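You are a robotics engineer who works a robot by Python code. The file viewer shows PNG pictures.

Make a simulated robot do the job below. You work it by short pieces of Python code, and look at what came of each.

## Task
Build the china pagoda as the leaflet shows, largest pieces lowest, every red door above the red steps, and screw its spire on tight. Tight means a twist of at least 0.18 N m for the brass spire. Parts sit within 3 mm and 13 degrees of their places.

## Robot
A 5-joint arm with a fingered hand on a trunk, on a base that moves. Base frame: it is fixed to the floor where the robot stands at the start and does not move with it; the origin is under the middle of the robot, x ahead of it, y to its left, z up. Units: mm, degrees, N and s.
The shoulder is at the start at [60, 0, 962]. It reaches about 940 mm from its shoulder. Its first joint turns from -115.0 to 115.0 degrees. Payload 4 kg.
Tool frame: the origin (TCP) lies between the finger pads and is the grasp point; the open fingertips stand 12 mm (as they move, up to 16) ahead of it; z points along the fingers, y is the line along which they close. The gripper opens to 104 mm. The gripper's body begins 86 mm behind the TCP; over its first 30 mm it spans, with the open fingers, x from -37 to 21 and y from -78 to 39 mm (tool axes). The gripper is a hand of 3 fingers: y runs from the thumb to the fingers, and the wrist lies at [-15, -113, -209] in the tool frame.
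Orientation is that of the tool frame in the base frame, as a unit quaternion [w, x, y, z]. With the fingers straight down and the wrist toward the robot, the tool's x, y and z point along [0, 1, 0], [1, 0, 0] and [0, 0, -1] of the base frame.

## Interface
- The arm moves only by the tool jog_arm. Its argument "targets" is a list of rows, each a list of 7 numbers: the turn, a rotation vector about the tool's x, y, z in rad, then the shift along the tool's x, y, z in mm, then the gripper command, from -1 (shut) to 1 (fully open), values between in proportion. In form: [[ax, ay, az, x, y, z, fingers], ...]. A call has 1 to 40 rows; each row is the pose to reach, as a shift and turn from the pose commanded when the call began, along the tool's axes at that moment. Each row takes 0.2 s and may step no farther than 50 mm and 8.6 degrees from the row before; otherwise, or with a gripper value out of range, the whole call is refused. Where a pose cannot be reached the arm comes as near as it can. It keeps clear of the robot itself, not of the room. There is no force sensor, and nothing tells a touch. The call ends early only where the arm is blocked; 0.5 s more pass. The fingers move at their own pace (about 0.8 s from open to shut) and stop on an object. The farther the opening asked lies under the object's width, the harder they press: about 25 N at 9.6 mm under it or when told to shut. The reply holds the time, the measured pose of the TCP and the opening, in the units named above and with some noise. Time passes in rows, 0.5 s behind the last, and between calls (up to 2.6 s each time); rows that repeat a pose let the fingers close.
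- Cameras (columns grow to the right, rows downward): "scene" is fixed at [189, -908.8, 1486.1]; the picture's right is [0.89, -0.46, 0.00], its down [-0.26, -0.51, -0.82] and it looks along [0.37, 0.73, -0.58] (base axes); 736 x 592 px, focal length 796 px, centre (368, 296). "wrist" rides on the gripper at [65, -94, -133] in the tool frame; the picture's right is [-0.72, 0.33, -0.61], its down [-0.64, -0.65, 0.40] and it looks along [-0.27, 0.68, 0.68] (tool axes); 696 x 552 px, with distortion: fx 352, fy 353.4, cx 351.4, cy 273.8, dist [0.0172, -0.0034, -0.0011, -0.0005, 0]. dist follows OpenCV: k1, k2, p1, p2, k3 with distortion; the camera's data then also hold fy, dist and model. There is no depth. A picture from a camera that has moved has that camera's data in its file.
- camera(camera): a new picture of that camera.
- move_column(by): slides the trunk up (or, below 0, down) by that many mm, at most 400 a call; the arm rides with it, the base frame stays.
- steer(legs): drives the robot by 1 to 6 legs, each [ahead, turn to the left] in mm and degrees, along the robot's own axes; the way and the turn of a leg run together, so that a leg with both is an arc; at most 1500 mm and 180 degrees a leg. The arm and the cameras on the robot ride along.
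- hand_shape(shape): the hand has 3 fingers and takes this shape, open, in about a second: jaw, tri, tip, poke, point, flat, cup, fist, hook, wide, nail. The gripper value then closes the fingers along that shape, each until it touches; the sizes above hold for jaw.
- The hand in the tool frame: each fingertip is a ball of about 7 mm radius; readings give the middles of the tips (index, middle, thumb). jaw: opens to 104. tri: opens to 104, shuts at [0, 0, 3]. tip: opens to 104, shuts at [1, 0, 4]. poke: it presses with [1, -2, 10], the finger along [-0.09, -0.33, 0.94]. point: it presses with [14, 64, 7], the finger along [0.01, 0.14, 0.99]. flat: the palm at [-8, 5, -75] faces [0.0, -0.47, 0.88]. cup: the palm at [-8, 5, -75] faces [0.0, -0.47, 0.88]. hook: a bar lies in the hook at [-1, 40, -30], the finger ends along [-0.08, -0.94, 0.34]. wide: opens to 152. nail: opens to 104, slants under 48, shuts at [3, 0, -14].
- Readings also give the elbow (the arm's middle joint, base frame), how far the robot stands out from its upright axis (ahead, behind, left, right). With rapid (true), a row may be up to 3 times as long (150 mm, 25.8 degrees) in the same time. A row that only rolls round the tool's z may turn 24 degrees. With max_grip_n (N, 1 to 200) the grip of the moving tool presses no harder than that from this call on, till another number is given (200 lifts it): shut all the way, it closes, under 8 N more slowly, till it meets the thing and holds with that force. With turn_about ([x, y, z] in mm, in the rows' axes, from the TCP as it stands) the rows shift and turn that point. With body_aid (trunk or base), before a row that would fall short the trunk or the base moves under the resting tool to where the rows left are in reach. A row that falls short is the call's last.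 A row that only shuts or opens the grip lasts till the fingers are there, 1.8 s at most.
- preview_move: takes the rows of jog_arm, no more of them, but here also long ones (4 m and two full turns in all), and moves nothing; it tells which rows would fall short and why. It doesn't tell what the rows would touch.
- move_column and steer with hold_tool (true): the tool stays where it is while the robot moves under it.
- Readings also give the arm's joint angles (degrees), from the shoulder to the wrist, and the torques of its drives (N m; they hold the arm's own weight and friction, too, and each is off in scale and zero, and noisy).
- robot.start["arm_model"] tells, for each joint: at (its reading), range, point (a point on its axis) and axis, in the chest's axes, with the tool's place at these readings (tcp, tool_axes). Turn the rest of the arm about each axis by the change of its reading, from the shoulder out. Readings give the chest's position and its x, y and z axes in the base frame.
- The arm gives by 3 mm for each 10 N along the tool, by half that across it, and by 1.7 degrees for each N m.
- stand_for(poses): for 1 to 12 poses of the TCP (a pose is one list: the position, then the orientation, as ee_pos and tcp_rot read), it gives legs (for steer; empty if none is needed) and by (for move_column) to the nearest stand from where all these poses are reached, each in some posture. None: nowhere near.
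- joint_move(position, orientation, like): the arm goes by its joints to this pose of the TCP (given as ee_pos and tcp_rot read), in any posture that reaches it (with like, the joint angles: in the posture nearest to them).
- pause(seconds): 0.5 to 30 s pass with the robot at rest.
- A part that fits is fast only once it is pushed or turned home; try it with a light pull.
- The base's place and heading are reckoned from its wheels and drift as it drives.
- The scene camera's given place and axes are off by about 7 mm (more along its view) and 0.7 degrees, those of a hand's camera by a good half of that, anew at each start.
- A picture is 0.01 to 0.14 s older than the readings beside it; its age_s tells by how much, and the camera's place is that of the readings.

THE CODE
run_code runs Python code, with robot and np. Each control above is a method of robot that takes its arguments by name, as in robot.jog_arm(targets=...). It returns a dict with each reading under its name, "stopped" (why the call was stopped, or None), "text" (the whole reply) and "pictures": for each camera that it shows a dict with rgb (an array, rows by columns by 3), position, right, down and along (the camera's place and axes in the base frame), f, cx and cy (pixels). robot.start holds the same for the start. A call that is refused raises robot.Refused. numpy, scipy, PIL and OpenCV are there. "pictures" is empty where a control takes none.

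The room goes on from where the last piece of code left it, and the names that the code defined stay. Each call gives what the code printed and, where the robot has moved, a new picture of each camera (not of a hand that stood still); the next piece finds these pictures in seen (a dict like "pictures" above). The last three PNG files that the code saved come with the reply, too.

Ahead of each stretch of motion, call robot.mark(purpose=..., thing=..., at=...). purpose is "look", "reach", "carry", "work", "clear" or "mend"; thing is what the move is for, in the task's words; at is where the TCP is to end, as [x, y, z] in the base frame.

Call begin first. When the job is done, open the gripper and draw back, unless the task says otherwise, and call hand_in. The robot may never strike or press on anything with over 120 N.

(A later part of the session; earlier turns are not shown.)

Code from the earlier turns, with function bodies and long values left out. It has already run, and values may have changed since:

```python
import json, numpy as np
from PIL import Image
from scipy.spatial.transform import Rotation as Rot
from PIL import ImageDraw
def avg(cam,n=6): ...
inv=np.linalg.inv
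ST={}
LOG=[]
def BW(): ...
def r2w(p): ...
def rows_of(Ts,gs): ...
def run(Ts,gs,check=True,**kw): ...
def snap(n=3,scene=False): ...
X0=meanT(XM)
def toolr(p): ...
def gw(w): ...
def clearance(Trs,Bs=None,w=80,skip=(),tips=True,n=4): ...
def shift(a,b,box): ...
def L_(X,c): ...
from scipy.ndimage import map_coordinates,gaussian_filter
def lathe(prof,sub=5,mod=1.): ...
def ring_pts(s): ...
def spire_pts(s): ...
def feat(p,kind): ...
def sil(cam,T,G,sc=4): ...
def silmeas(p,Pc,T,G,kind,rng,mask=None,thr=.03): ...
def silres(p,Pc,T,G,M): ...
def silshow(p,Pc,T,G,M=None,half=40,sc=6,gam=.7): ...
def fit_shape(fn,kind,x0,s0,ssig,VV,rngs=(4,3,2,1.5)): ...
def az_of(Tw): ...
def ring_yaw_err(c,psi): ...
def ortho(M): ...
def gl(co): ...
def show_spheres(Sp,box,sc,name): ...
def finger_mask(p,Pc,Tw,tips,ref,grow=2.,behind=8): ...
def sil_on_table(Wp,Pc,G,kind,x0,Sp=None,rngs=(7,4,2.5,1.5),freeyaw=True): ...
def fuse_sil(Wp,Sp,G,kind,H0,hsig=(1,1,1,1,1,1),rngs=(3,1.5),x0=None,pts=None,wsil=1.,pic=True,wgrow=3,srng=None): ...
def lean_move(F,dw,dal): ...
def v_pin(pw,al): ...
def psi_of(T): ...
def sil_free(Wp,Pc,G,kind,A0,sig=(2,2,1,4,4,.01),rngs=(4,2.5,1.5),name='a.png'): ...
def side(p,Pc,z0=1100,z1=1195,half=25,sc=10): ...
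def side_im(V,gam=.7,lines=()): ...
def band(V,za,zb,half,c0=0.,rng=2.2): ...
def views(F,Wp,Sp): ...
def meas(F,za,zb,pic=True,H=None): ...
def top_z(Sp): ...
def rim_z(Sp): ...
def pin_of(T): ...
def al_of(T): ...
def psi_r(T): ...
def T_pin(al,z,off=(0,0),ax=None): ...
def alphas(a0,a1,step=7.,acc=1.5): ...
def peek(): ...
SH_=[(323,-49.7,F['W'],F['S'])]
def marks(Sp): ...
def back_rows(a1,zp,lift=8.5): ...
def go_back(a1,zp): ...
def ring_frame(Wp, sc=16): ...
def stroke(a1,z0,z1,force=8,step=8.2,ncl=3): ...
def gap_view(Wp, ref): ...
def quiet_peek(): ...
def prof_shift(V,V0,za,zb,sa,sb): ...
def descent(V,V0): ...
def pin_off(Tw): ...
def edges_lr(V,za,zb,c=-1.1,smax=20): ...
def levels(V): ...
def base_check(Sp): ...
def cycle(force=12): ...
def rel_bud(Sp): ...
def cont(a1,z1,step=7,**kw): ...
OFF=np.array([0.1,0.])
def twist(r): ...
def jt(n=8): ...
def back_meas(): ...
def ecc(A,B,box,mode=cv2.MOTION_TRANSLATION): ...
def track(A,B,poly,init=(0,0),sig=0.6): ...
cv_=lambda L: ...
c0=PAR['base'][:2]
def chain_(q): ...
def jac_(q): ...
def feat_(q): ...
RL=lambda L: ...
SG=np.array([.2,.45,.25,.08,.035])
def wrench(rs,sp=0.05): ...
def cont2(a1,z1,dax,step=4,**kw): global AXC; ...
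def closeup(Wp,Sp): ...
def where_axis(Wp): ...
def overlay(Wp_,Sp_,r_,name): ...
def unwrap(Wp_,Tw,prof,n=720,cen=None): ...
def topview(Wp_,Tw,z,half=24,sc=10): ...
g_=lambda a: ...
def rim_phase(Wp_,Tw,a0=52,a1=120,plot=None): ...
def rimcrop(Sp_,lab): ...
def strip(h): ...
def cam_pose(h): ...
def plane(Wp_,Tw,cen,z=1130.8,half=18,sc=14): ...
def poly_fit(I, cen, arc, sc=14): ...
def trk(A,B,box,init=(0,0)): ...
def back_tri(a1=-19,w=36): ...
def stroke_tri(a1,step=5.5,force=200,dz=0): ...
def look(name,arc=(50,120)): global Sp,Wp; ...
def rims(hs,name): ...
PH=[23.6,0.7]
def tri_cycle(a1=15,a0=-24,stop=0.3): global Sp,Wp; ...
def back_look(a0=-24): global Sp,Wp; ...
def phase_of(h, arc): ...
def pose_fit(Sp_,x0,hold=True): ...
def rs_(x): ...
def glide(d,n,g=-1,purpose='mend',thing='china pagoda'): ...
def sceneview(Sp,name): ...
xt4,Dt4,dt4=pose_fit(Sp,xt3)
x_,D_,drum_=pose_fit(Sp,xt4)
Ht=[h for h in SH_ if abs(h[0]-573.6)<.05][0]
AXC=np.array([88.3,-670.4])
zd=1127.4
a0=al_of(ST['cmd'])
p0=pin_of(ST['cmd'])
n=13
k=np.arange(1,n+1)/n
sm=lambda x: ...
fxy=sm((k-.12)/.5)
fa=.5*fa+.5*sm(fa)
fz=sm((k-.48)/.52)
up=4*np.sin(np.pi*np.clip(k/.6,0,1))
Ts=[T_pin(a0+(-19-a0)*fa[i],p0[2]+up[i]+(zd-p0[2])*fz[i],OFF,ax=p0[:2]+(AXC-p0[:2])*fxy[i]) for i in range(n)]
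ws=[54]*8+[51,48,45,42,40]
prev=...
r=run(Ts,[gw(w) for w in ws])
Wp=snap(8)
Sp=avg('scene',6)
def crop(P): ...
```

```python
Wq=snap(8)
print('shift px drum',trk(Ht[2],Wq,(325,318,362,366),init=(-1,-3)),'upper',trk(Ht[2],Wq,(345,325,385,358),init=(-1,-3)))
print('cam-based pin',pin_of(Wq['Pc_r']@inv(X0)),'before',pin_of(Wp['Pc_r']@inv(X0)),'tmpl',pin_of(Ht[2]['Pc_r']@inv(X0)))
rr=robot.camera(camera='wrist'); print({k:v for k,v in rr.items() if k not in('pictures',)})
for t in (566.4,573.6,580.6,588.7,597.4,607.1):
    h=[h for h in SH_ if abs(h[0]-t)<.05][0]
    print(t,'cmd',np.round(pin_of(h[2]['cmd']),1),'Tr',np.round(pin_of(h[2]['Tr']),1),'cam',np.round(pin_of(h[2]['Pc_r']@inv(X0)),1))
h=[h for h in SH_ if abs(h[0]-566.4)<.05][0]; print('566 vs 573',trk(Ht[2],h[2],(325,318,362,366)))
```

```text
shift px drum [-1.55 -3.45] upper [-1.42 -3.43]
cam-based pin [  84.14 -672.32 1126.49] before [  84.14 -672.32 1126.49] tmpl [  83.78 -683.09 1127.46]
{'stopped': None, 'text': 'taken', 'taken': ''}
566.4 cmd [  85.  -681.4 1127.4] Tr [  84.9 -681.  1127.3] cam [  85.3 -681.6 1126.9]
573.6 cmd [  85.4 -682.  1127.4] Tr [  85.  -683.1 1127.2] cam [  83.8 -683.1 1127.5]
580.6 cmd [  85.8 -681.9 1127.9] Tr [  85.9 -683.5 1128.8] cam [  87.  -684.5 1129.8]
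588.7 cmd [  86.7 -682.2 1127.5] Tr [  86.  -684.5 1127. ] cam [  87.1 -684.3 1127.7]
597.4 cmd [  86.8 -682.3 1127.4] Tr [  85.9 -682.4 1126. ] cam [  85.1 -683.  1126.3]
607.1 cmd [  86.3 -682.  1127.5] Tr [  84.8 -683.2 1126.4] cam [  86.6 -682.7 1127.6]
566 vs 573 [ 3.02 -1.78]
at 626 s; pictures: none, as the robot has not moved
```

```python
for h in SH_[-34:]:
    p=h[2]; Tm=toolr(p); 
    print(h[0],'al',round(al_of(p['cmd']),1),'cmd',np.round(pin_of(p['cmd']),1),'err',np.round(pin_of(Tm)-pin_of(p['cmd']),1),'q',np.round(p['q'],1))
print([ (l.get('t'),l.get('width')) for l in LOG[-30:]])
```

```text
545.1 al 9.0 cmd [  87.7 -684.5 1166.9] err [-1.7 -1.  -0.3] q [89.9 31.2 61.8 49.2 14.6]
547.4 al -18.0 cmd [  91.5 -681.3 1125.8] err [-1.3 -1.8  0.2] q [ 87.2  30.3  69.7  39.4 -28.4]
550.3 al -8.0 cmd [  91.8 -681.7 1126.5] err [ 0.  -1.6 -0.5] q [ 88.   32.3  65.5  44.5 -13.3]
552.1 al 7.0 cmd [  91.7 -683.2 1127. ] err [-0.  -0.1  0.3] q [89.3 31.4 67.7 43.3 11.5]
553.5 al 19.0 cmd [  91.4 -684.5 1128. ] err [-1.8 -1.5  0.5] q [90.1 28.2 74.6 35.9 29.5]
554.4 al 19.0 cmd [  91.4 -684.5 1128. ] err [-0.4 -0.8 -0.2] q [90.  28.2 74.6 36.3 29.8]
557.1 al -19.0 cmd [  88.3 -681.8 1125.7] err [ 0.  -1.3 -1.2] q [ 87.4  30.   70.4  38.7 -29.9]
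559.4 al -7.0 cmd [  88.2 -681.8 1126.9] err [ 1.1 -0.5 -0.4] q [ 88.4  32.1  65.8  44.4 -11.6]
561.1 al 5.0 cmd [  87.6 -682.2 1126.7] err [ 0.6 -1.3  0.7] q [89.4 31.6 67.  43.9  8.2]
562.5 al 14.0 cmd [  87.1 -682.3 1126.9] err [ 0.6 -2.   0.8] q [90.2 29.2 72.  39.2 22.2]
564.3 al 11.0 cmd [  87.3 -682.3 1127.8] err [-0.4 -1.4 -0.3] q [90.  30.2 70.  41.4 18. ]
566.4 al -19.0 cmd [  85.  -681.4 1127.4] err [ 0.1  0.1 -0.3] q [ 87.7  29.7  70.6  38.8 -29.8]
569.3 al -2.0 cmd [  85.4 -682.  1127.4] err [ 1.4 -0.9 -1.4] q [89.  32.4 65.4 45.2 -3.5]
570.8 al 11.0 cmd [  85.4 -682.  1127.3] err [-1.3 -1.8 -0.7] q [90.2 30.2 70.  41.5 17.4]
573.6 al -19.0 cmd [  85.4 -682.  1127.4] err [-1.  -1.1 -0.1] q [ 87.7  29.7  70.6  38.5 -30. ]
577.7 al 15.0 cmd [  85.8 -681.9 1127.9] err [-0.  -1.9  0. ] q [90.3 28.8 72.8 38.6 23.6]
580.6 al -22.0 cmd [  85.8 -681.9 1127.9] err [ 0.6 -2.1  1.4] q [ 87.4  29.2  71.5  37.2 -33.8]
583.6 al 0.0 cmd [  85.8 -681.9 1127.9] err [ 1.1 -1.8 -0.2] q [89.2 32.4 65.3 45.4 -0.3]
584.8 al 5.0 cmd [  86.8 -681.9 1128.2] err [-0.3 -0.  -1.1] q [89.6 31.5 67.  44.2  8. ]
586.0 al 12.0 cmd [  86.8 -682.2 1128.5] err [-0.7 -0.2 -1.1] q [90.1 29.9 70.5 40.9 19. ]
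588.7 al -15.0 cmd [  86.7 -682.2 1127.5] err [-0.1 -2.2 -0.2] q [ 87.9  31.   68.   41.4 -24. ]
591.7 al 0.0 cmd [  86.7 -682.2 1127.5] err [ 0.2 -2.4  0. ] q [89.1 32.1 65.8 44.8 -0.5]
593.1 al 7.0 cmd [  87.4 -682.2 1127.9] err [-0.8 -1.1  0.1] q [89.7 31.3 67.5 43.8 11.3]
594.4 al 14.0 cmd [  87.2 -682.6 1128.3] err [-2.  -1.4 -0.6] q [90.3 29.4 71.5 39.9 21.6]
597.4 al -15.0 cmd [  86.8 -682.3 1127.4] err [-1.4 -0.4 -1.3] q [ 87.8  31.   68.2  41.4 -24.1]
600.8 al 2.0 cmd [  86.8 -682.3 1127.4] err [-1.1 -0.8 -0.7] q [89.3 32.2 65.9 45.   2.8]
603.5 al 13.0 cmd [  87.3 -682.5 1128.1] err [-1.4 -2.1 -1.5] q [90.  29.8 70.8 40.6 20.5]
607.1 al -16.0 cmd [  86.3 -682.  1127.5] err [-0.6 -0.9 -0.5] q [ 87.8  30.9  68.3  41.  -25.4]
610.9 al -2.0 cmd [  86.3 -682.  1127.5] err [-2.2 -2.2 -1.2] q [89.  32.2 65.8 44.8 -3.9]
612.9 al -2.0 cmd [  86.3 -682.  1127.5] err [-2.3 -2.1 -1.1] q [89.  32.2 65.7 44.9 -3.9]
614.6 al 6.0 cmd [  86.4 -682.  1127.8] err [-2.1 -2.9  0. ] q [89.8 31.6 67.  43.8  9.6]
616.4 al 14.0 cmd [  86.4 -682.2 1128.2] err [-4.7 -2.9  3.9] q [90.6 29.6 70.6 40.8 22. ]
623.3 al 14.0 cmd [  96.6 -704.7 1180.4] err [-2.9 -2.1 -0.8] q [89.5 34.6 55.  51.1 22.4]
626.2 al -19.0 cmd [  88.3 -670.5 1127.4] err [-3.8 -2.1 -1.2] q [ 87.5  27.9  73.4  37.8 -29.8]
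[(557.1, 34.5), (559.4, 15.5), (561.1, 15.1), (562.5, 13.9), (564.3, 44.7), (566.4, 33.8), (569.3, 17.8), (570.8, 17.9), (573.6, 37.3), (577.7, 17.6), (580.6, 37.3), (583.6, 16.4), (584.8, 17.6), (586.0, 17.5), (588.7, 37.7), (591.7, 17.0), (593.1, 16.7), (594.4, 17.8), (597.4, 38.0), (600.8, 17.0), (603.5, 17.7), (607.1, 37.6), (610.9, 18.0), (612.9, 18.0), (614.6, 17.4), (616.4, 1.4), (618.9, 0.0), (620.9, 0.0), (623.3, 0.0), (626.2, 39.2)]
at 626 s; pictures: none, as the robot has not moved
```

```python
AXC=np.array([89.2,-669.8]); zd=1128.4; GC=gw(6)
def stroke3(a1,step=5.):
    a0=al_of(ST['cmd']); als,fr=alphas(a0,a1,step=step)
    Ts=[T_pin(a0,zd,OFF)]*3+[T_pin(a,zd,OFF) for a in als]
    robot.mark(purpose='work',thing='brass spire',at=np.round(r2w(Ts[-1][:3,3])).tolist())
    r=run(Ts,[GC]*len(Ts),max_grip_n=200); print(len(Ts),'turn',round(psi_of(Ts[-1])-psi_of(Ts[0]),1),r['joint torques'],r['fingertips']); print(wrench([r])); return r
def cont3(a1,dz=0,dax=(0,0),step=4):
    global AXC
    a0=al_of(ST['cmd']); z0=pin_of(ST['cmd'])[2]; als,fr=alphas(a0,a1,step=step,acc=1.5); A0=AXC.copy(); p0=psi_of(ST['cmd'])
    Ts=[T_pin(a,z0+dz*f,OFF,ax=A0+np.array(dax)*f) for a,f in zip(als,fr)]
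    robot.mark(purpose='work',thing='brass spire',at=np.round(r2w(Ts[-1][:3,3])).tolist())
    r=run(Ts,[GC]*len(Ts)); AXC=A0+np.array(dax); print(len(Ts),'turn',round(psi_of(Ts[-1])-p0,1),r['joint torques'],r['fingertips']); print(wrench([r])); return r
def look3(name):
    global Wp,Sp
    Wp=snap(8); Sp=avg('scene',6); SH_.append((ST['r']['t'],al_of(ST['cmd']),Wp,Sp)); x_,D_,dr=pose_fit(Sp,xt4)
    print('drum in tool',np.round((inv(BW()@toolr(Wp))@np.r_[dr,1])[:3],1))
    A_=Image.fromarray(Wp['rgb'].clip(0,255).astype(np.uint8)[270:410,270:420]).resize((750,700),Image.BICUBIC)
    B_=Image.fromarray(np.asarray(Sp['rgb']).clip(0,255).astype(np.uint8)[70:170,360:467]).resize((750,700),Image.BICUBIC)
    Image.fromarray(np.hstack([np.array(A_),np.array(B_)])).save(name)
r=stroke3(-4); look3('st1.png')
```

```text
t 628.6 stop None tcpW [ 619.91 -177.04 1128.1 ] err [-0.24 -1.85 -1.9 ] [-0.4  -0.3  -0.33] w 18.4 q [88.5 29.8 69.4 43.2 -7.1] cz 1082.2
10 turn -19.4 [-1.85, -20.22, 1.46, -8.92, -0.13, -0.66, 0.31] [[9.3, 16.5, 3.9], [-8.8, 16.2, 2.5], [-5.9, -16.1, 2.1]]
('F', [3.0, 1.1, 2.1], 'twist', np.float64(0.193), '+-', np.float64(0.058), 'piv', np.float64(-0.0), np.float64(-0.005), 'd', [-1.84, -1.77, -0.58, -0.05, 0.27], 'row7', [0.037, -0.009, 0.007, 0.792, 0.607, -0.06])
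x [-13.86   2.17   0.51   0.18  -0.23   4.07] n 766 rms 0.31 corner z [0.0, 0.4, 1.0, 0.6] drum [ 616.7 -177.  1126.5]
drum in tool [-0.9 -2.7  2.2]
at 629 s; pictures: scene, wrist, st1.png
```

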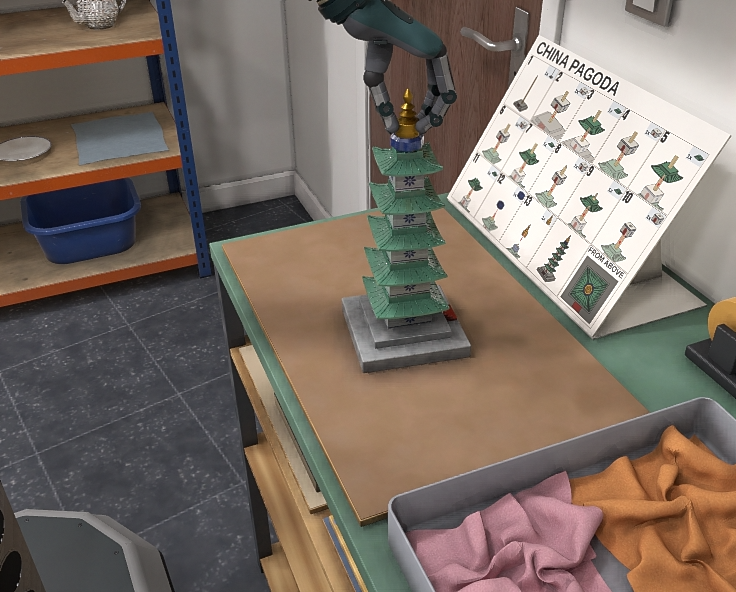

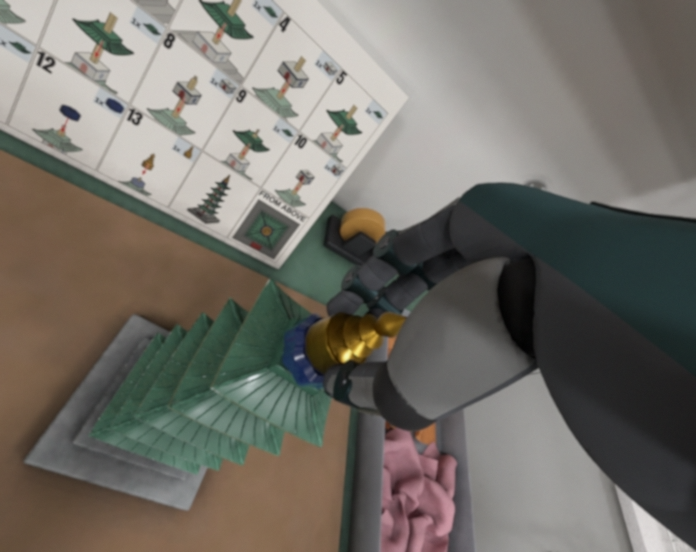

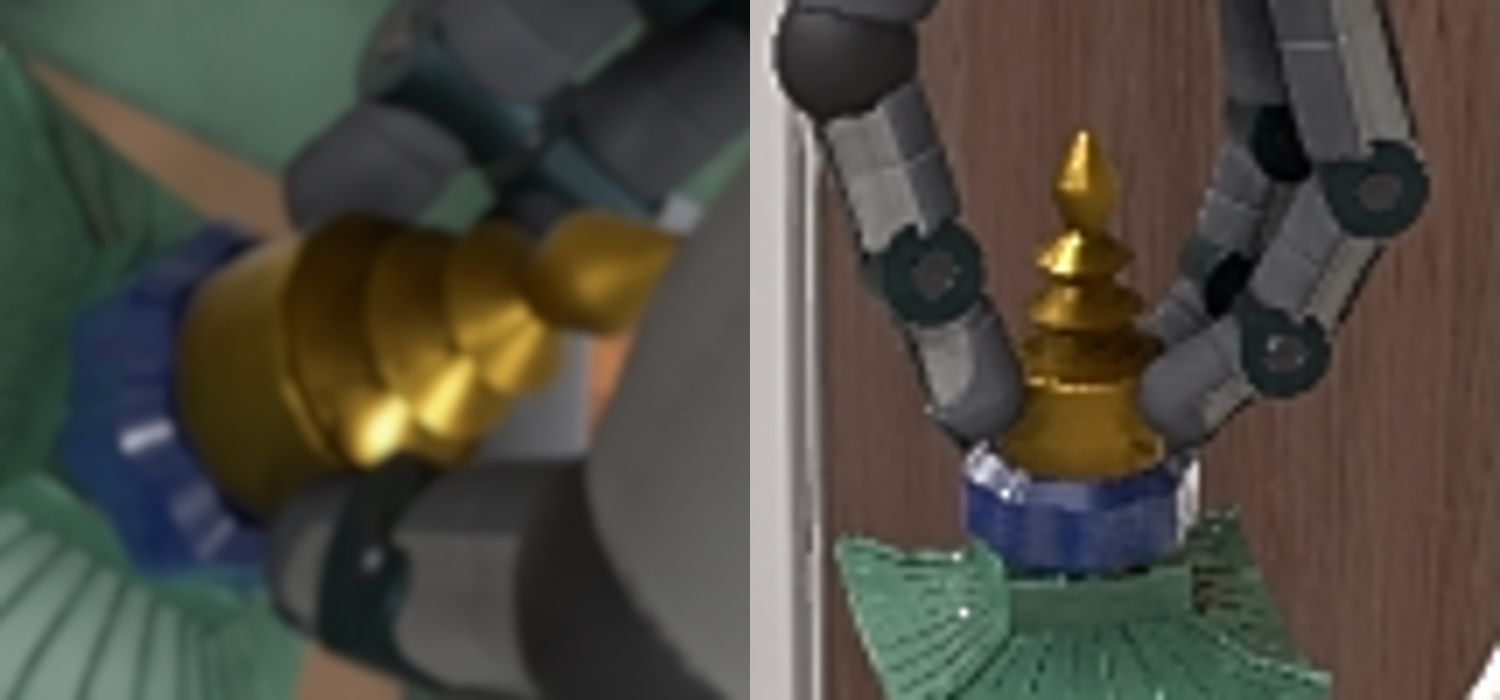

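```python
r=cont3(4,dz=.3,dax=(-.3,0),step=4.5); look3('st2.png')
```

```text
t 629.9 stop None tcpW [ 618.4  -177.14 1129.5 ] err [-1.18 -0.85 -0.59] [-0.08 -0.26 -0.46] w 17.4 q [89.2 29.3 70.3 43.2  6.1] cz 1082.2
5 turn -11.3 [-0.2, -20.24, 1.35, -8.99, -0.14, -0.54, 0.32] [[9.3, 16.5, 3.9], [-9.2, 17.2, 3.6], [-1.1, -17.0, 3.1]]
('F', [0.7, 1.9, 2.5], 'twist', np.float64(0.329), '+-', np.float64(0.058), 'piv', np.float64(0.001), np.float64(-0.002), 'd', [-0.19, -1.91, -0.65, 0.09, 0.29], 'row7', [0.034, -0.016, 0.012, 0.796, 0.603, 0.051])
x [-13.95   2.13   0.54   0.22  -0.21   3.91] n 747 rms 0.31 corner z [0.0, 0.5, 1.1, 0.5] drum [ 616.6 -177.2 1126.5]
drum in tool [-1.1 -1.7  2.8]
at 630 s; pictures: scene, wrist, st2.png
```

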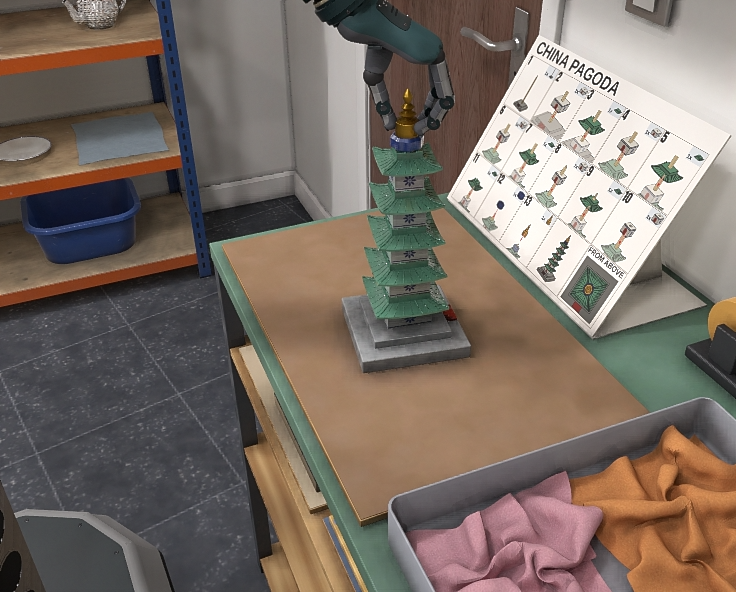

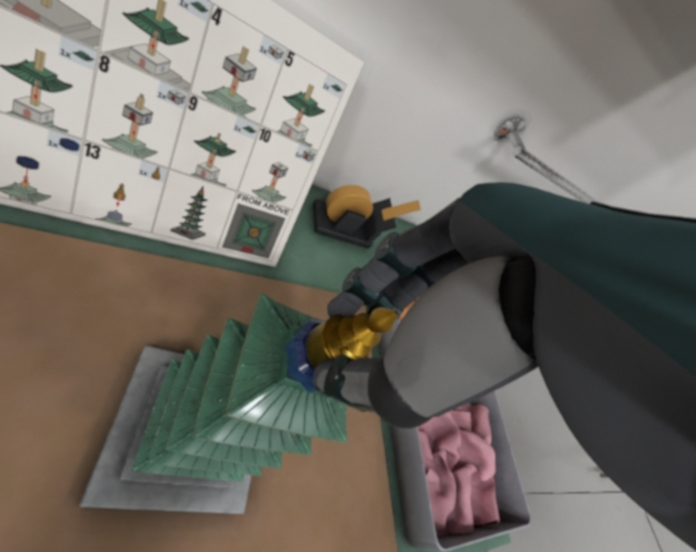

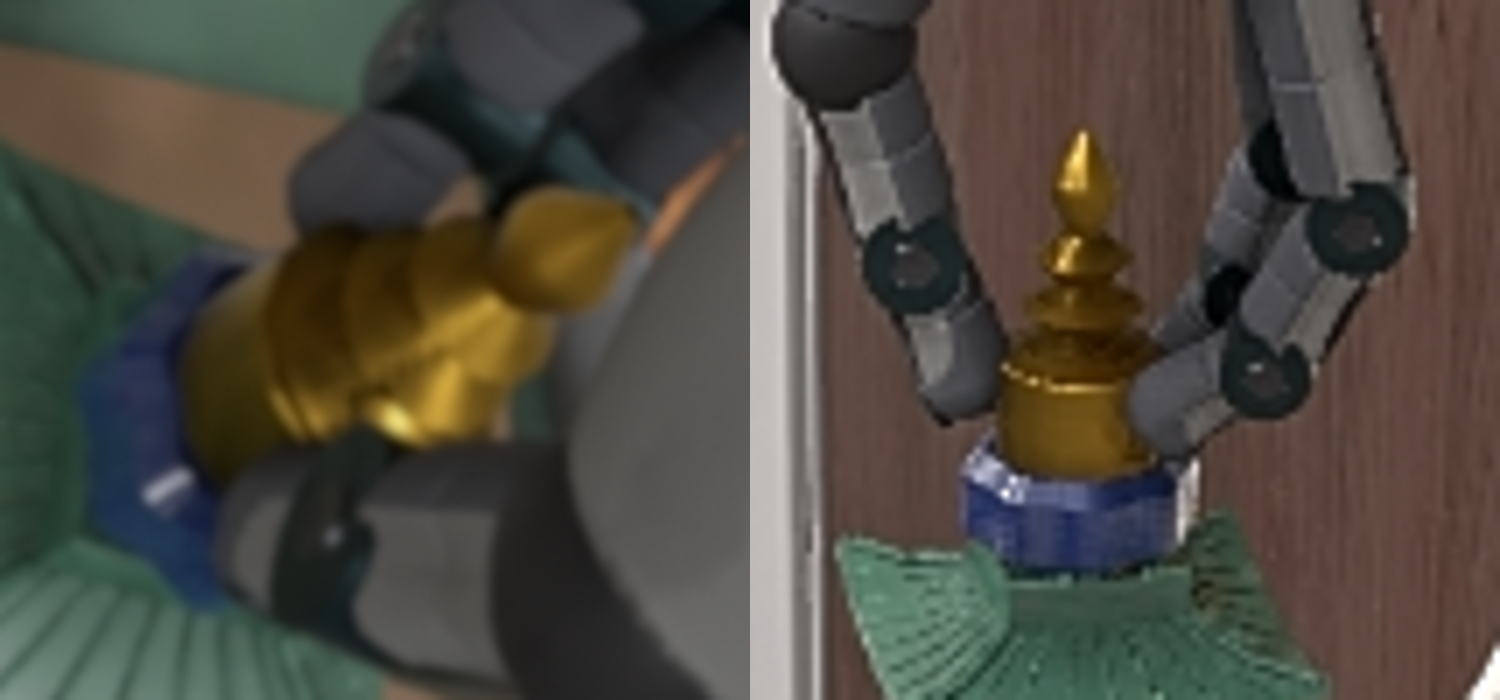

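```python
CN=c0+np.array([-2.7,-3.2])+np.array([-7.8,9.0])
def rims2(hs,name,cens):
    tiles=[]
    for h,c in zip(hs,cens):
        I=plane(h[2],cam_pose(h),c); I=I+1.2*(I-gaussian_filter(I,(10,10,0)))
        im=Image.fromarray(g_(I*1.4)); ImageDraw.Draw(im).text((3,3),'%.1f a=%d'%(h[0],h[1]),fill='white'); tiles.append(np.array(im))
    Image.fromarray(np.hstack(tiles)).save(name)
hs=SH_[-3:]; rims2(hs,'rim_n.png',[CN]*3)
for h,arc in zip(hs,[(60,190),(50,130),(50,120)]):
    print(h[0],poly_fit(plane(h[2],cam_pose(h),CN),np.array([252,252]),arc))
print(PH)
for t in (607.1,610.9,612.9):
    h=[h for h in SH_ if abs(h[0]-t)<.05][0]; print(t,poly_fit(plane(h[2],cam_pose(h),c0+[-2.7,-3.2]),np.array([252,252]),(60,190) if t<608 else (50,125)))
print([(l['t'],l['joint torques'],l['joint angles'][-1]) for l in LOG[-26:]])
```

```text
626.2 (24.2, 0.014, [-0.5, 0.1, 0.1])
628.6 (8.2, 0.585, [1.3, 1.8, 0.0])
629.9 (17.1, 0.032, [0.2, 0.7, 0.0])
[23.6, 0.7, 0.7, 27.4, 6.6, 19.0]
607.1 (3.6, 0.047, [-0.4, 0.6, 0.1])
610.9 (29.2, 0.047, [0.3, -0.9, 0.0])
612.9 (27.5, 0.034, [0.4, -0.7, -0.0])
[(569.3, [-0.8, -20.47, 1.34, -8.88, -0.16, -0.82, 0.26], -3.5), (570.8, [-1.49, -18.71, 1.34, -7.67, -0.15, -0.28, 0.2], 17.4), (573.6, [-0.31, -18.54, 1.47, -8.18, -0.13, -0.68, 0.05], -30.0), (577.7, [-0.75, -15.66, 1.38, -6.51, -0.14, 0.3, 0.18], 23.6), (580.6, [-0.2, -18.43, 1.21, -8.29, -0.14, -0.73, 0.09], -33.8), (583.6, [-0.07, -17.98, 1.28, -7.76, -0.15, -0.37, 0.2], -0.3), (584.8, [-1.72, -19.19, 1.37, -7.61, -0.11, -0.19, 0.31], 8.0), (586.0, [-1.76, -18.46, 1.27, -8.52, -0.14, -0.78, 0.39], 19.0), (588.7, [0.55, -18.12, 1.42, -8.49, -0.15, -0.54, 0.08], -24.0), (591.7, [1.06, -19.44, 1.2, -7.81, -0.16, -0.27, 0.21], -0.5), (593.1, [-2.05, -20.0, 1.4, -8.16, -0.13, -0.21, 0.38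], 11.3), (594.4, [-0.7, -18.93, 1.27, -7.95, -0.15, -0.28, 0.33], 21.6), (597.4, [-0.04, -18.98, 1.38, -8.08, -0.14, -0.67, -0.01], -24.1), (600.8, [0.86, -20.5, 1.3, -9.18, -0.13, -1.18, 0.26], 2.8), (603.5, [1.48, -20.13, 1.54, -8.8, -0.18, -0.58, 0.21], 20.5), (607.1, [-0.06, -18.61, 1.44, -8.36, -0.14, -0.67, 0.04], -25.4), (610.9, [1.8, -19.9, 1.27, -8.48, -0.18, -0.4, 0.15], -3.9), (612.9, [0.52, -19.59, 1.46, -8.42, -0.16, -0.35, 0.21], -3.9), (614.6, [5.22, -18.53, 1.39, -6.83, -0.15, 0.74, -0.14], 9.6), (616.4, [5.46, -14.98, 1.41, -4.96, -0.14, 0.54, -0.34], 22.0), (618.9, [0.12, -15.31, 1.46, -3.62, -0.14, 1.07, -0.18], 22.5), (620.9, [-0.33, -17.5, 1.38, -7.31, -0.12, -0.16, -0.05], 22.8), (623.3, [-0.39, -19.02, 1.34, -8.28, -0.12, -0.66, 0.04], 22.4), (626.2, [-0.22, -17.73, 1.3, -8.22, -0.14, -0.58, 0.06], -29.8), (628.6, [-1.85, -20.22, 1.46, -8.92, -0.13, -0.66, 0.31], -7.1), (629.9, [-0.2, -20.24, 1.35, -8.99, -0.14, -0.54, 0.32], 6.1)]
at 630 s; pictures: rim_n.png
```

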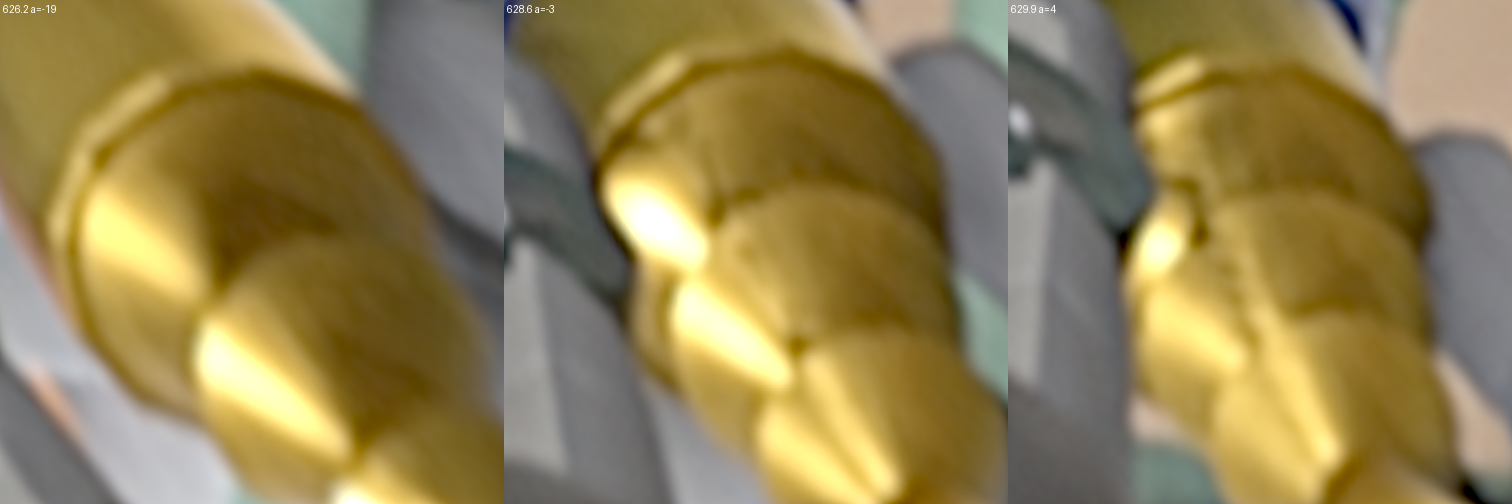

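```python
for l in LOG:
    if l.get('t',0)>330 and 'joint torques' in l:
        w=wrench([l]); tp=np.array(l['fingertips'])
        print(l['t'],l.get('shape'),'w',l['width'],'q7',l['joint angles'][-1],'F',w[1],'tw',w[3],'d7',w[10][-1],'row',w[12][3:5],'ix',tp[0][:2].tolist(),'th',tp[2][:2].tolist())
print(SG)
```

```text
w 27.3 q7 -67.2 F [-0.3, -0.3, -0.2] tw 0.023 d7 0.0 row [0.46, 0.601] ix [0.2, 19.5] th [0.2, -21.4]
406.4 tip w 15.1 q7 68.9 F [-2.7, 3.1, 2.4] tw 0.082 d7 0.07 row [0.437, 0.6] ix [1.8, 14.0] th [0.6, -14.7]
411.7 tip w 26.5 q7 -67.3 F [0.3, 0.9, 0.4] tw -0.037 d7 -0.01 row [0.46, 0.6] ix [0.4, 20.9] th [-0.4, -21.6]
417.2 tip w 14.1 q7 68.5 F [-0.4, 3.1, -2.1] tw -0.005 d7 -0.13 row [0.434, 0.603] ix [0.6, 12.9] th [1.1, -16.0]
422.7 tip w 27.8 q7 -67.3 F [-0.6, 0.7, 0.4] tw -0.063 d7 -0.05 row [0.457, 0.601] ix [0.2, 20.8] th [0.4, -22.0]
428.1 tip w 11.8 q7 68.5 F [0.2, 1.6, -0.8] tw 0.134 d7 0.0 row [0.432, 0.604] ix [1.2, 12.5] th [0.3, -15.5]
433.6 tip w 26.9 q7 -67.2 F [-0.3, -1.1, -0.8] tw -0.15 d7 -0.08 row [0.458, 0.601] ix [-0.1, 20.6] th [-0.4, -22.6]
439.3 tip w 10.4 q7 68.6 F [-1.4, 4.2, -1.2] tw 0.187 d7 -0.03 row [0.434, 0.603] ix [0.3, 11.7] th [0.6, -15.2]
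444.8 tip w 27.9 q7 -67.1 F [0.1, 0.4, 0.2] tw 0.109 d7 0.05 row [0.462, 0.601] ix [-0.5, 20.7] th [-0.4, -21.8]
450.4 tip w 12.5 q7 68.9 F [-1.4, 2.4, -1.7] tw 0.154 d7 -0.03 row [0.437, 0.6] ix [2.3, 11.9] th [1.4, -15.0]
455.9 tip w 27.5 q7 -67.2 F [-0.3, -0.9, -0.4] tw -0.051 d7 -0.04 row [0.458, 0.601] ix [0.5, 21.1] th [-0.3, -21.9]
461.2 tip w 14.9 q7 68.7 F [-0.1, -0.5, -2.5] tw 0.009 d7 -0.08 row [0.437, 0.601] ix [0.7, 12.8] th [0.2, -15.9]
466.7 tip w 28.6 q7 -67.3 F [0.3, 0.7, 0.6] tw -0.043 d7 -0.02 row [0.457, 0.601] ix [-0.1, 20.8] th [0.0, -22.1]
470.4 tip w 17.3 q7 3.7 F [-2.8, 0.8, -2.7] tw 0.095 d7 -0.06 row [0.799, 0.601] ix [0.6, 12.9] th [0.6, -16.0]
473.0 tip w 15.2 q7 68.5 F [-1.0, 5.4, -1.4] tw 0.228 d7 -0.04 row [0.435, 0.603] ix [1.4, 14.0] th [-0.7, -15.9]
478.4 tip w 26.5 q7 -67.1 F [0.2, -0.3, -0.2] tw 0.0 d7 0.0 row [0.462, 0.601] ix [-0.3, 20.3] th [-0.6, -20.5]
482.6 tip w 13.6 q7 3.2 F [-3.8, 4.1, -2.0] tw 0.125 d7 -0.12 row [0.795, 0.606] ix [0.4, 14.5] th [0.4, -13.8]
485.4 tip w 13.0 q7 68.6 F [1.2, 1.3, -2.3] tw 0.224 d7 -0.01 row [0.434, 0.603] ix [-0.2, 12.4] th [0.4, -13.8]
491.0 tip w 26.1 q7 -67.3 F [-0.3, -0.2, -0.2] tw 0.067 d7 0.02 row [0.458, 0.601] ix [0.3, 20.8] th [-0.3, -20.7]
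494.8 tip w 15.9 q7 3.2 F [-2.7, -1.4, -0.7] tw 0.021 d7 -0.06 row [0.797, 0.603] ix [0.3, 13.8] th [0.6, -14.6]
497.9 tip w 14.2 q7 68.7 F [-2.0, 1.4, 0.2] tw 0.125 d7 0.04 row [0.432, 0.603] ix [1.5, 13.9] th [0.6, -14.6]
503.4 tip w 29.0 q7 -67.3 F [0.1, -0.3, -0.1] tw 0.074 d7 0.03 row [0.457, 0.601] ix [-0.3, 20.2] th [0.3, -21.9]
507.3 tip w 13.7 q7 3.2 F [-4.0, 1.8, -1.6] tw 0.084 d7 -0.12 row [0.794, 0.607] ix [0.7, 13.5] th [1.6, -14.4]
510.0 tip w 13.7 q7 68.6 F [-1.1, 4.3, 1.3] tw 0.112 d7 0.02 row [0.437, 0.601] ix [-0.9, 13.4] th [-0.1, -13.3]
515.5 tip w 30.8 q7 -67.3 F [0.0, -0.3, -0.3] tw 0.004 d7 0.0 row [0.458, 0.601] ix [0.3, 21.7] th [-0.2, -22.2]
521.4 tip w 14.8 q7 68.8 F [-1.1, 3.2, -2.0] tw 0.103 d7 -0.08 row [0.435, 0.601] ix [-0.2, 14.7] th [-0.4, -14.2]
526.9 tip w 26.9 q7 -67.4 F [-0.0, -1.2, -0.7] tw 0.079 d7 0.03 row [0.457, 0.601] ix [0.4, 21.1] th [-0.3, -20.5]
530.4 tip w 13.5 q7 3.0 F [-4.1, -0.1, -0.5] tw 0.141 d7 -0.04 row [0.796, 0.604] ix [3.2, 11.6] th [0.5, -16.4]
532.5 tip w 11.1 q7 25.6 F [-6.0, 3.2, -1.1] tw 0.209 d7 -0.08 row [0.765, 0.605] ix [0.9, 12.0] th [1.4, -15.1]
536.3 tip w 11.2 q7 42.5 F [-1.8, 2.3, -0.0] tw 0.192 d7 0.05 row [0.697, 0.604] ix [0.9, 12.0] th [-0.8, -13.8]
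539.0 tip w 38.1 q7 16.3 F [-0.3, 0.3, 0.1] tw 0.006 d7 -0.01 row [0.786, 0.603] ix [-0.4, 24.9] th [-0.7, -26.2]
541.7 tip w 24.1 q7 31.2 F [-1.1, -1.8, 2.5] tw 0.024 d7 0.09 row [0.751, 0.601] ix [8.8, 16.3] th [0.0, -16.6]
544.2 tip w 89.7 q7 14.5 F [-0.2, 0.1, 0.0] tw 0.025 d7 0.01 row [0.789, 0.602] ix [0.1, 50.0] th [-0.4, -51.2]
545.1 jaw w 100.4 q7 14.6 F [-0.1, -0.4, -0.2] tw -0.024 d7 -0.02 row [0.79, 0.6] ix [5.9, 53.8] th [-0.1, -58.9]
547.4 jaw w 38.0 q7 -28.4 F [-0.0, 0.5, 0.3] tw 0.03 d7 0.02 row [0.759, 0.602] ix [5.3, 22.4] th [-0.2, -24.8]
550.3 jaw w 19.3 q7 -13.3 F [-4.4, 0.1, 3.6] tw 0.041 d7 -0.12 row [0.791, 0.601] ix [5.3, 13.9] th [-0.2, -16.3]
552.1 jaw w 19.8 q7 11.5 F [-5.7, 3.7, 1.3] tw 0.236 d7 -0.04 row [0.792, 0.602] ix [5.3, 13.9] th [1.3, -15.6]
553.5 jaw w 14.4 q7 29.5 F [-6.6, 4.5, -2.4] tw 0.169 d7 -0.18 row [0.751, 0.607] ix [7.6, 6.9] th [2.7, -10.2]
554.4 tri w 94.4 q7 29.8 F [0.2, 0.3, -0.2] tw -0.017 d7 -0.02 row [0.756, 0.601] ix [9.4, 53.5] th [0.0, -53.9]
557.1 tri w 34.5 q7 -29.9 F [-0.1, 0.1, 0.1] tw 0.048 d7 0.03 row [0.756, 0.601] ix [8.4, 23.4] th [-1.1, -24.0]
559.4 tri w 15.5 q7 -11.6 F [-2.6, 0.0, 2.3] tw 0.081 d7 -0.02 row [0.791, 0.604] ix [7.8, 11.9] th [0.8, -15.1]
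561.1 tri w 15.1 q7 8.2 F [-3.3, -0.0, 0.6] tw 0.161 d7 0.03 row [0.793, 0.605] ix [7.8, 11.9] th [-1.6, -15.1]
562.5 tri w 13.9 q7 22.2 F [-3.5, 3.6, -2.7] tw 0.165 d7 -0.1 row [0.77, 0.608] ix [7.8, 11.9] th [0.4, -13.2]
564.3 tri w 44.7 q7 18.0 F [-0.9, 0.9, 0.4] tw 0.001 d7 -0.04 row [0.784, 0.602] ix [8.0, 29.0] th [1.1, -29.5]
566.4 tri w 33.8 q7 -29.8 F [0.0, 0.2, -0.1] tw 0.041 d7 0.03 row [0.756, 0.601] ix [8.8, 25.2] th [-0.9, -26.3]
569.3 tri w 17.8 q7 -3.5 F [1.4, 0.0, 1.6] tw 0.195 d7 0.22 row [0.799, 0.601] ix [9.3, 16.1] th [-2.4, -16.5]
570.8 tri w 17.9 q7 17.4 F [2.4, 1.8, -0.2] tw 0.186 d7 0.17 row [0.785, 0.602] ix [10.9, 16.3] th [-0.6, -17.2]
573.6 tri w 37.3 q7 -30.0 F [0.4, -0.2, -0.2] tw -0.016 d7 0.0 row [0.752, 0.604] ix [9.1, 24.8] th [0.2, -25.9]
577.7 tri w 17.6 q7 23.6 F [1.4, 2.6, -3.2] tw 0.308 d7 0.16 row [0.768, 0.607] ix [8.9, 15.0] th [-2.5, -16.6]
580.6 tri w 37.3 q7 -33.8 F [0.4, -0.4, -0.1] tw 0.042 d7 0.04 row [0.742, 0.601] ix [7.9, 24.8] th [-0.7, -25.6]
583.6 tri w 16.4 q7 -0.3 F [0.4, 0.4, -1.3] tw 0.21 d7 0.16 row [0.8, 0.601] ix [9.9, 14.7] th [-5.1, -17.7]
584.8 tri w 17.6 q7 8.0 F [2.8, 2.2, -0.1] tw 0.28 d7 0.28 row [0.795, 0.602] ix [10.1, 15.7] th [-0.6, -17.0]
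586.0 tri w 17.5 q7 19.0 F [3.1, -0.5, 0.1] tw 0.338 d7 0.36 row [0.78, 0.604] ix [10.0, 14.7] th [-0.6, -17.0]
588.7 tri w 37.7 q7 -24.0 F [-0.7, -0.0, -0.3] tw 0.081 d7 0.04 row [0.77, 0.603] ix [9.2, 25.5] th [-0.3, -25.9]
591.7 tri w 17.0 q7 -0.5 F [-1.2, 1.8, 0.1] tw 0.298 d7 0.17 row [0.795, 0.606] ix [10.3, 13.8] th [-5.1, -18.0]
593.1 tri w 16.7 q7 11.3 F [3.4, 2.9, 1.3] tw 0.349 d7 0.35 row [0.794, 0.6] ix [10.3, 13.8] th [-1.9, -18.5]
594.4 tri w 17.8 q7 21.6 F [1.5, 2.3, 0.5] tw 0.396 d7 0.3 row [0.775, 0.604] ix [8.8, 15.8] th [-0.1, -17.8]
597.4 tri w 38.0 q7 -24.1 F [-0.1, -0.2, -0.2] tw -0.067 d7 -0.05 row [0.773, 0.6] ix [8.7, 24.3] th [0.5, -26.3]
600.8 tri w 17.0 q7 2.8 F [-0.8, -1.6, 1.6] tw 0.266 d7 0.23 row [0.8, 0.6] ix [10.1, 14.5] th [-5.8, -17.1]
603.5 tri w 17.7 q7 20.5 F [-1.8, 1.8, 2.1] tw 0.304 d7 0.18 row [0.779, 0.602] ix [9.0, 14.3] th [-0.4, -17.9]
607.1 tri w 37.6 q7 -25.4 F [0.1, -0.3, -0.1] tw -0.009 d7 -0.01 row [0.768, 0.602] ix [9.0, 25.2] th [0.4, -27.5]
610.9 tri w 18.0 q7 -3.9 F [-2.3, 1.6, 1.1] tw 0.257 d7 0.11 row [0.796, 0.604] ix [9.2, 16.1] th [-3.0, -17.1]
612.9 tri w 18.0 q7 -3.9 F [-0.5, 1.7, 0.9] tw 0.25 d7 0.17 row [0.796, 0.604] ix [9.2, 16.1] th [-0.9, -18.0]
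614.6 tri w 17.4 q7 9.6 F [-7.5, 6.2, -0.6] tw 0.234 d7 -0.17 row [0.792, 0.605] ix [8.0, 12.0] th [10.8, -11.7]
616.4 tri w 1.4 q7 22.0 F [-8.1, 2.7, -5.5] tw 0.011 d7 -0.36 row [0.777, 0.601] ix [8.3, 5.8] th [10.2, 3.0]
618.9 tri w 0.0 q7 22.5 F [-0.3, 4.9, -6.5] tw 0.042 d7 -0.2 row [0.776, 0.601] ix [9.5, 2.0] th [1.1, 12.2]
620.9 tri w 0.0 q7 22.8 F [0.4, 1.1, -2.1] tw -0.027 d7 -0.07 row [0.775, 0.601] ix [7.7, 2.5] th [-0.6, 10.5]
623.3 tri w 0.0 q7 22.4 F [0.5, -0.2, -0.3] tw 0.003 d7 0.02 row [0.774, 0.603] ix [5.9, 1.1] th [-1.4, 10.1]
626.2 tri w 39.2 q7 -29.8 F [0.3, 0.0, -0.3] tw 0.001 d7 0.01 row [0.756, 0.601] ix [9.0, 26.9] th [-0.7, -27.0]
628.6 tri w 18.4 q7 -7.1 F [3.0, 1.1, 2.1] tw 0.193 d7 0.27 row [0.792, 0.607] ix [9.3, 16.5] th [-5.9, -16.1]
629.9 tri w 17.4 q7 6.1 F [0.7, 1.9, 2.5] tw 0.329 d7 0.29 row [0.796, 0.603] ix [9.3, 16.5] th [-1.1, -17.0]
[0.2  0.45 0.25 0.08 0.04]
at 630 s; pictures: none, as the robot has not moved
```

```python
a0=al_of(ST['cmd']); p0=pin_of(ST['cmd'])
dz=[0.2,1.5,8,22,42,64,82,95,103,108,110,110]; dy=[0,0,0,0,0,3,15,40,70,100,122,132]; ws=[44,56,64,72,80,88,96,104,104,104,104,104]
Ts=[T_pin(a0,p0[2]+z,(0,0),ax=p0[:2]+np.array([-.04,1])*y) for z,y in zip(dz,dy)]
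clearance(Ts[5:],w=104)
print(robot.preview_move(targets=rows_of(Ts,[gw(w) for w in ws]))['text'])
```

```text
clear [('rod', 62.5, 0, 47), ('ring', 72.1, 0, 47), ('R5', 86.8, 0, 47), ('S5', 106.2, 0, 47)] reach 636
every row is in reach
fingertips at the last pose, as now bent (base frame): [[500.0, -69.0, 1237.0], [490.0, -84.0, 1236.0], [466.0, -59.0, 1237.0]]
at 630 s; pictures: scene, wrist
```

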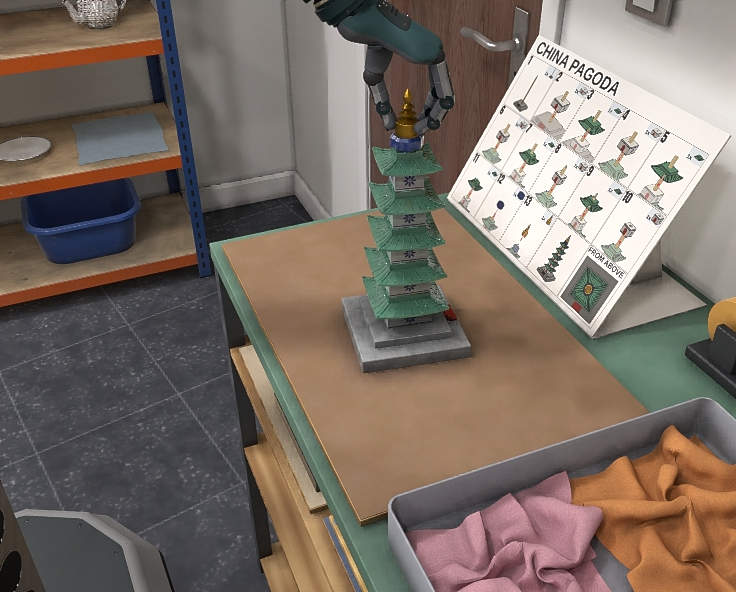

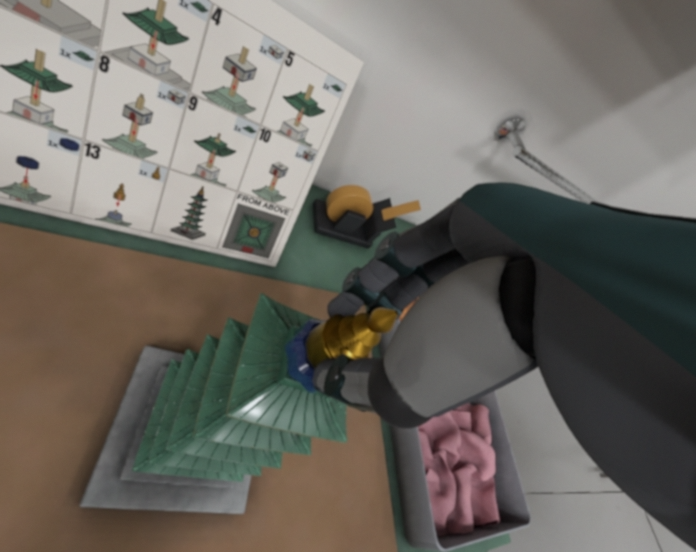

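```python
robot.mark(purpose='clear',thing='brass spire',at=np.round(r2w(Ts[-1][:3,3])).tolist())
r=run(Ts,[gw(w) for w in ws]); print(r['joint torques'],r['fingertips'],r['width'])
Sp=avg('scene',10); Wp=snap(6); x_,D_,dr=pose_fit(Sp,xt4)
sceneview(Sp,'fin_s.png')
Image.fromarray(Wp['rgb'].clip(0,255).astype(np.uint8)).resize((1392,1104),Image.BICUBIC).save('fin_w.png')
```

```text
t 633.6 stop None tcpW [ 502.74 -114.76 1240.5 ] err [-3.26 -2.    0.41] [ 0.18 -0.25  0.08] w 97.8 q [89.8  5.3 85.6 52.   6.4] cz 1082.2
[0.1, -12.24, 1.38, -7.61, -0.16, -0.64, 0.01] [[8.3, 56.6, 4.1], [-8.6, 59.0, 3.7], [0.3, -60.0, 1.8]] 97.8
x [-13.94   2.11   0.67   0.3   -0.24   3.88] n 761 rms 0.31 corner z [0.0, 0.7, 1.3, 0.6] drum [ 616.3 -177.6 1126.7]
at 634 s; pictures: scene, wrist, fin_s.png, fin_w.png
```

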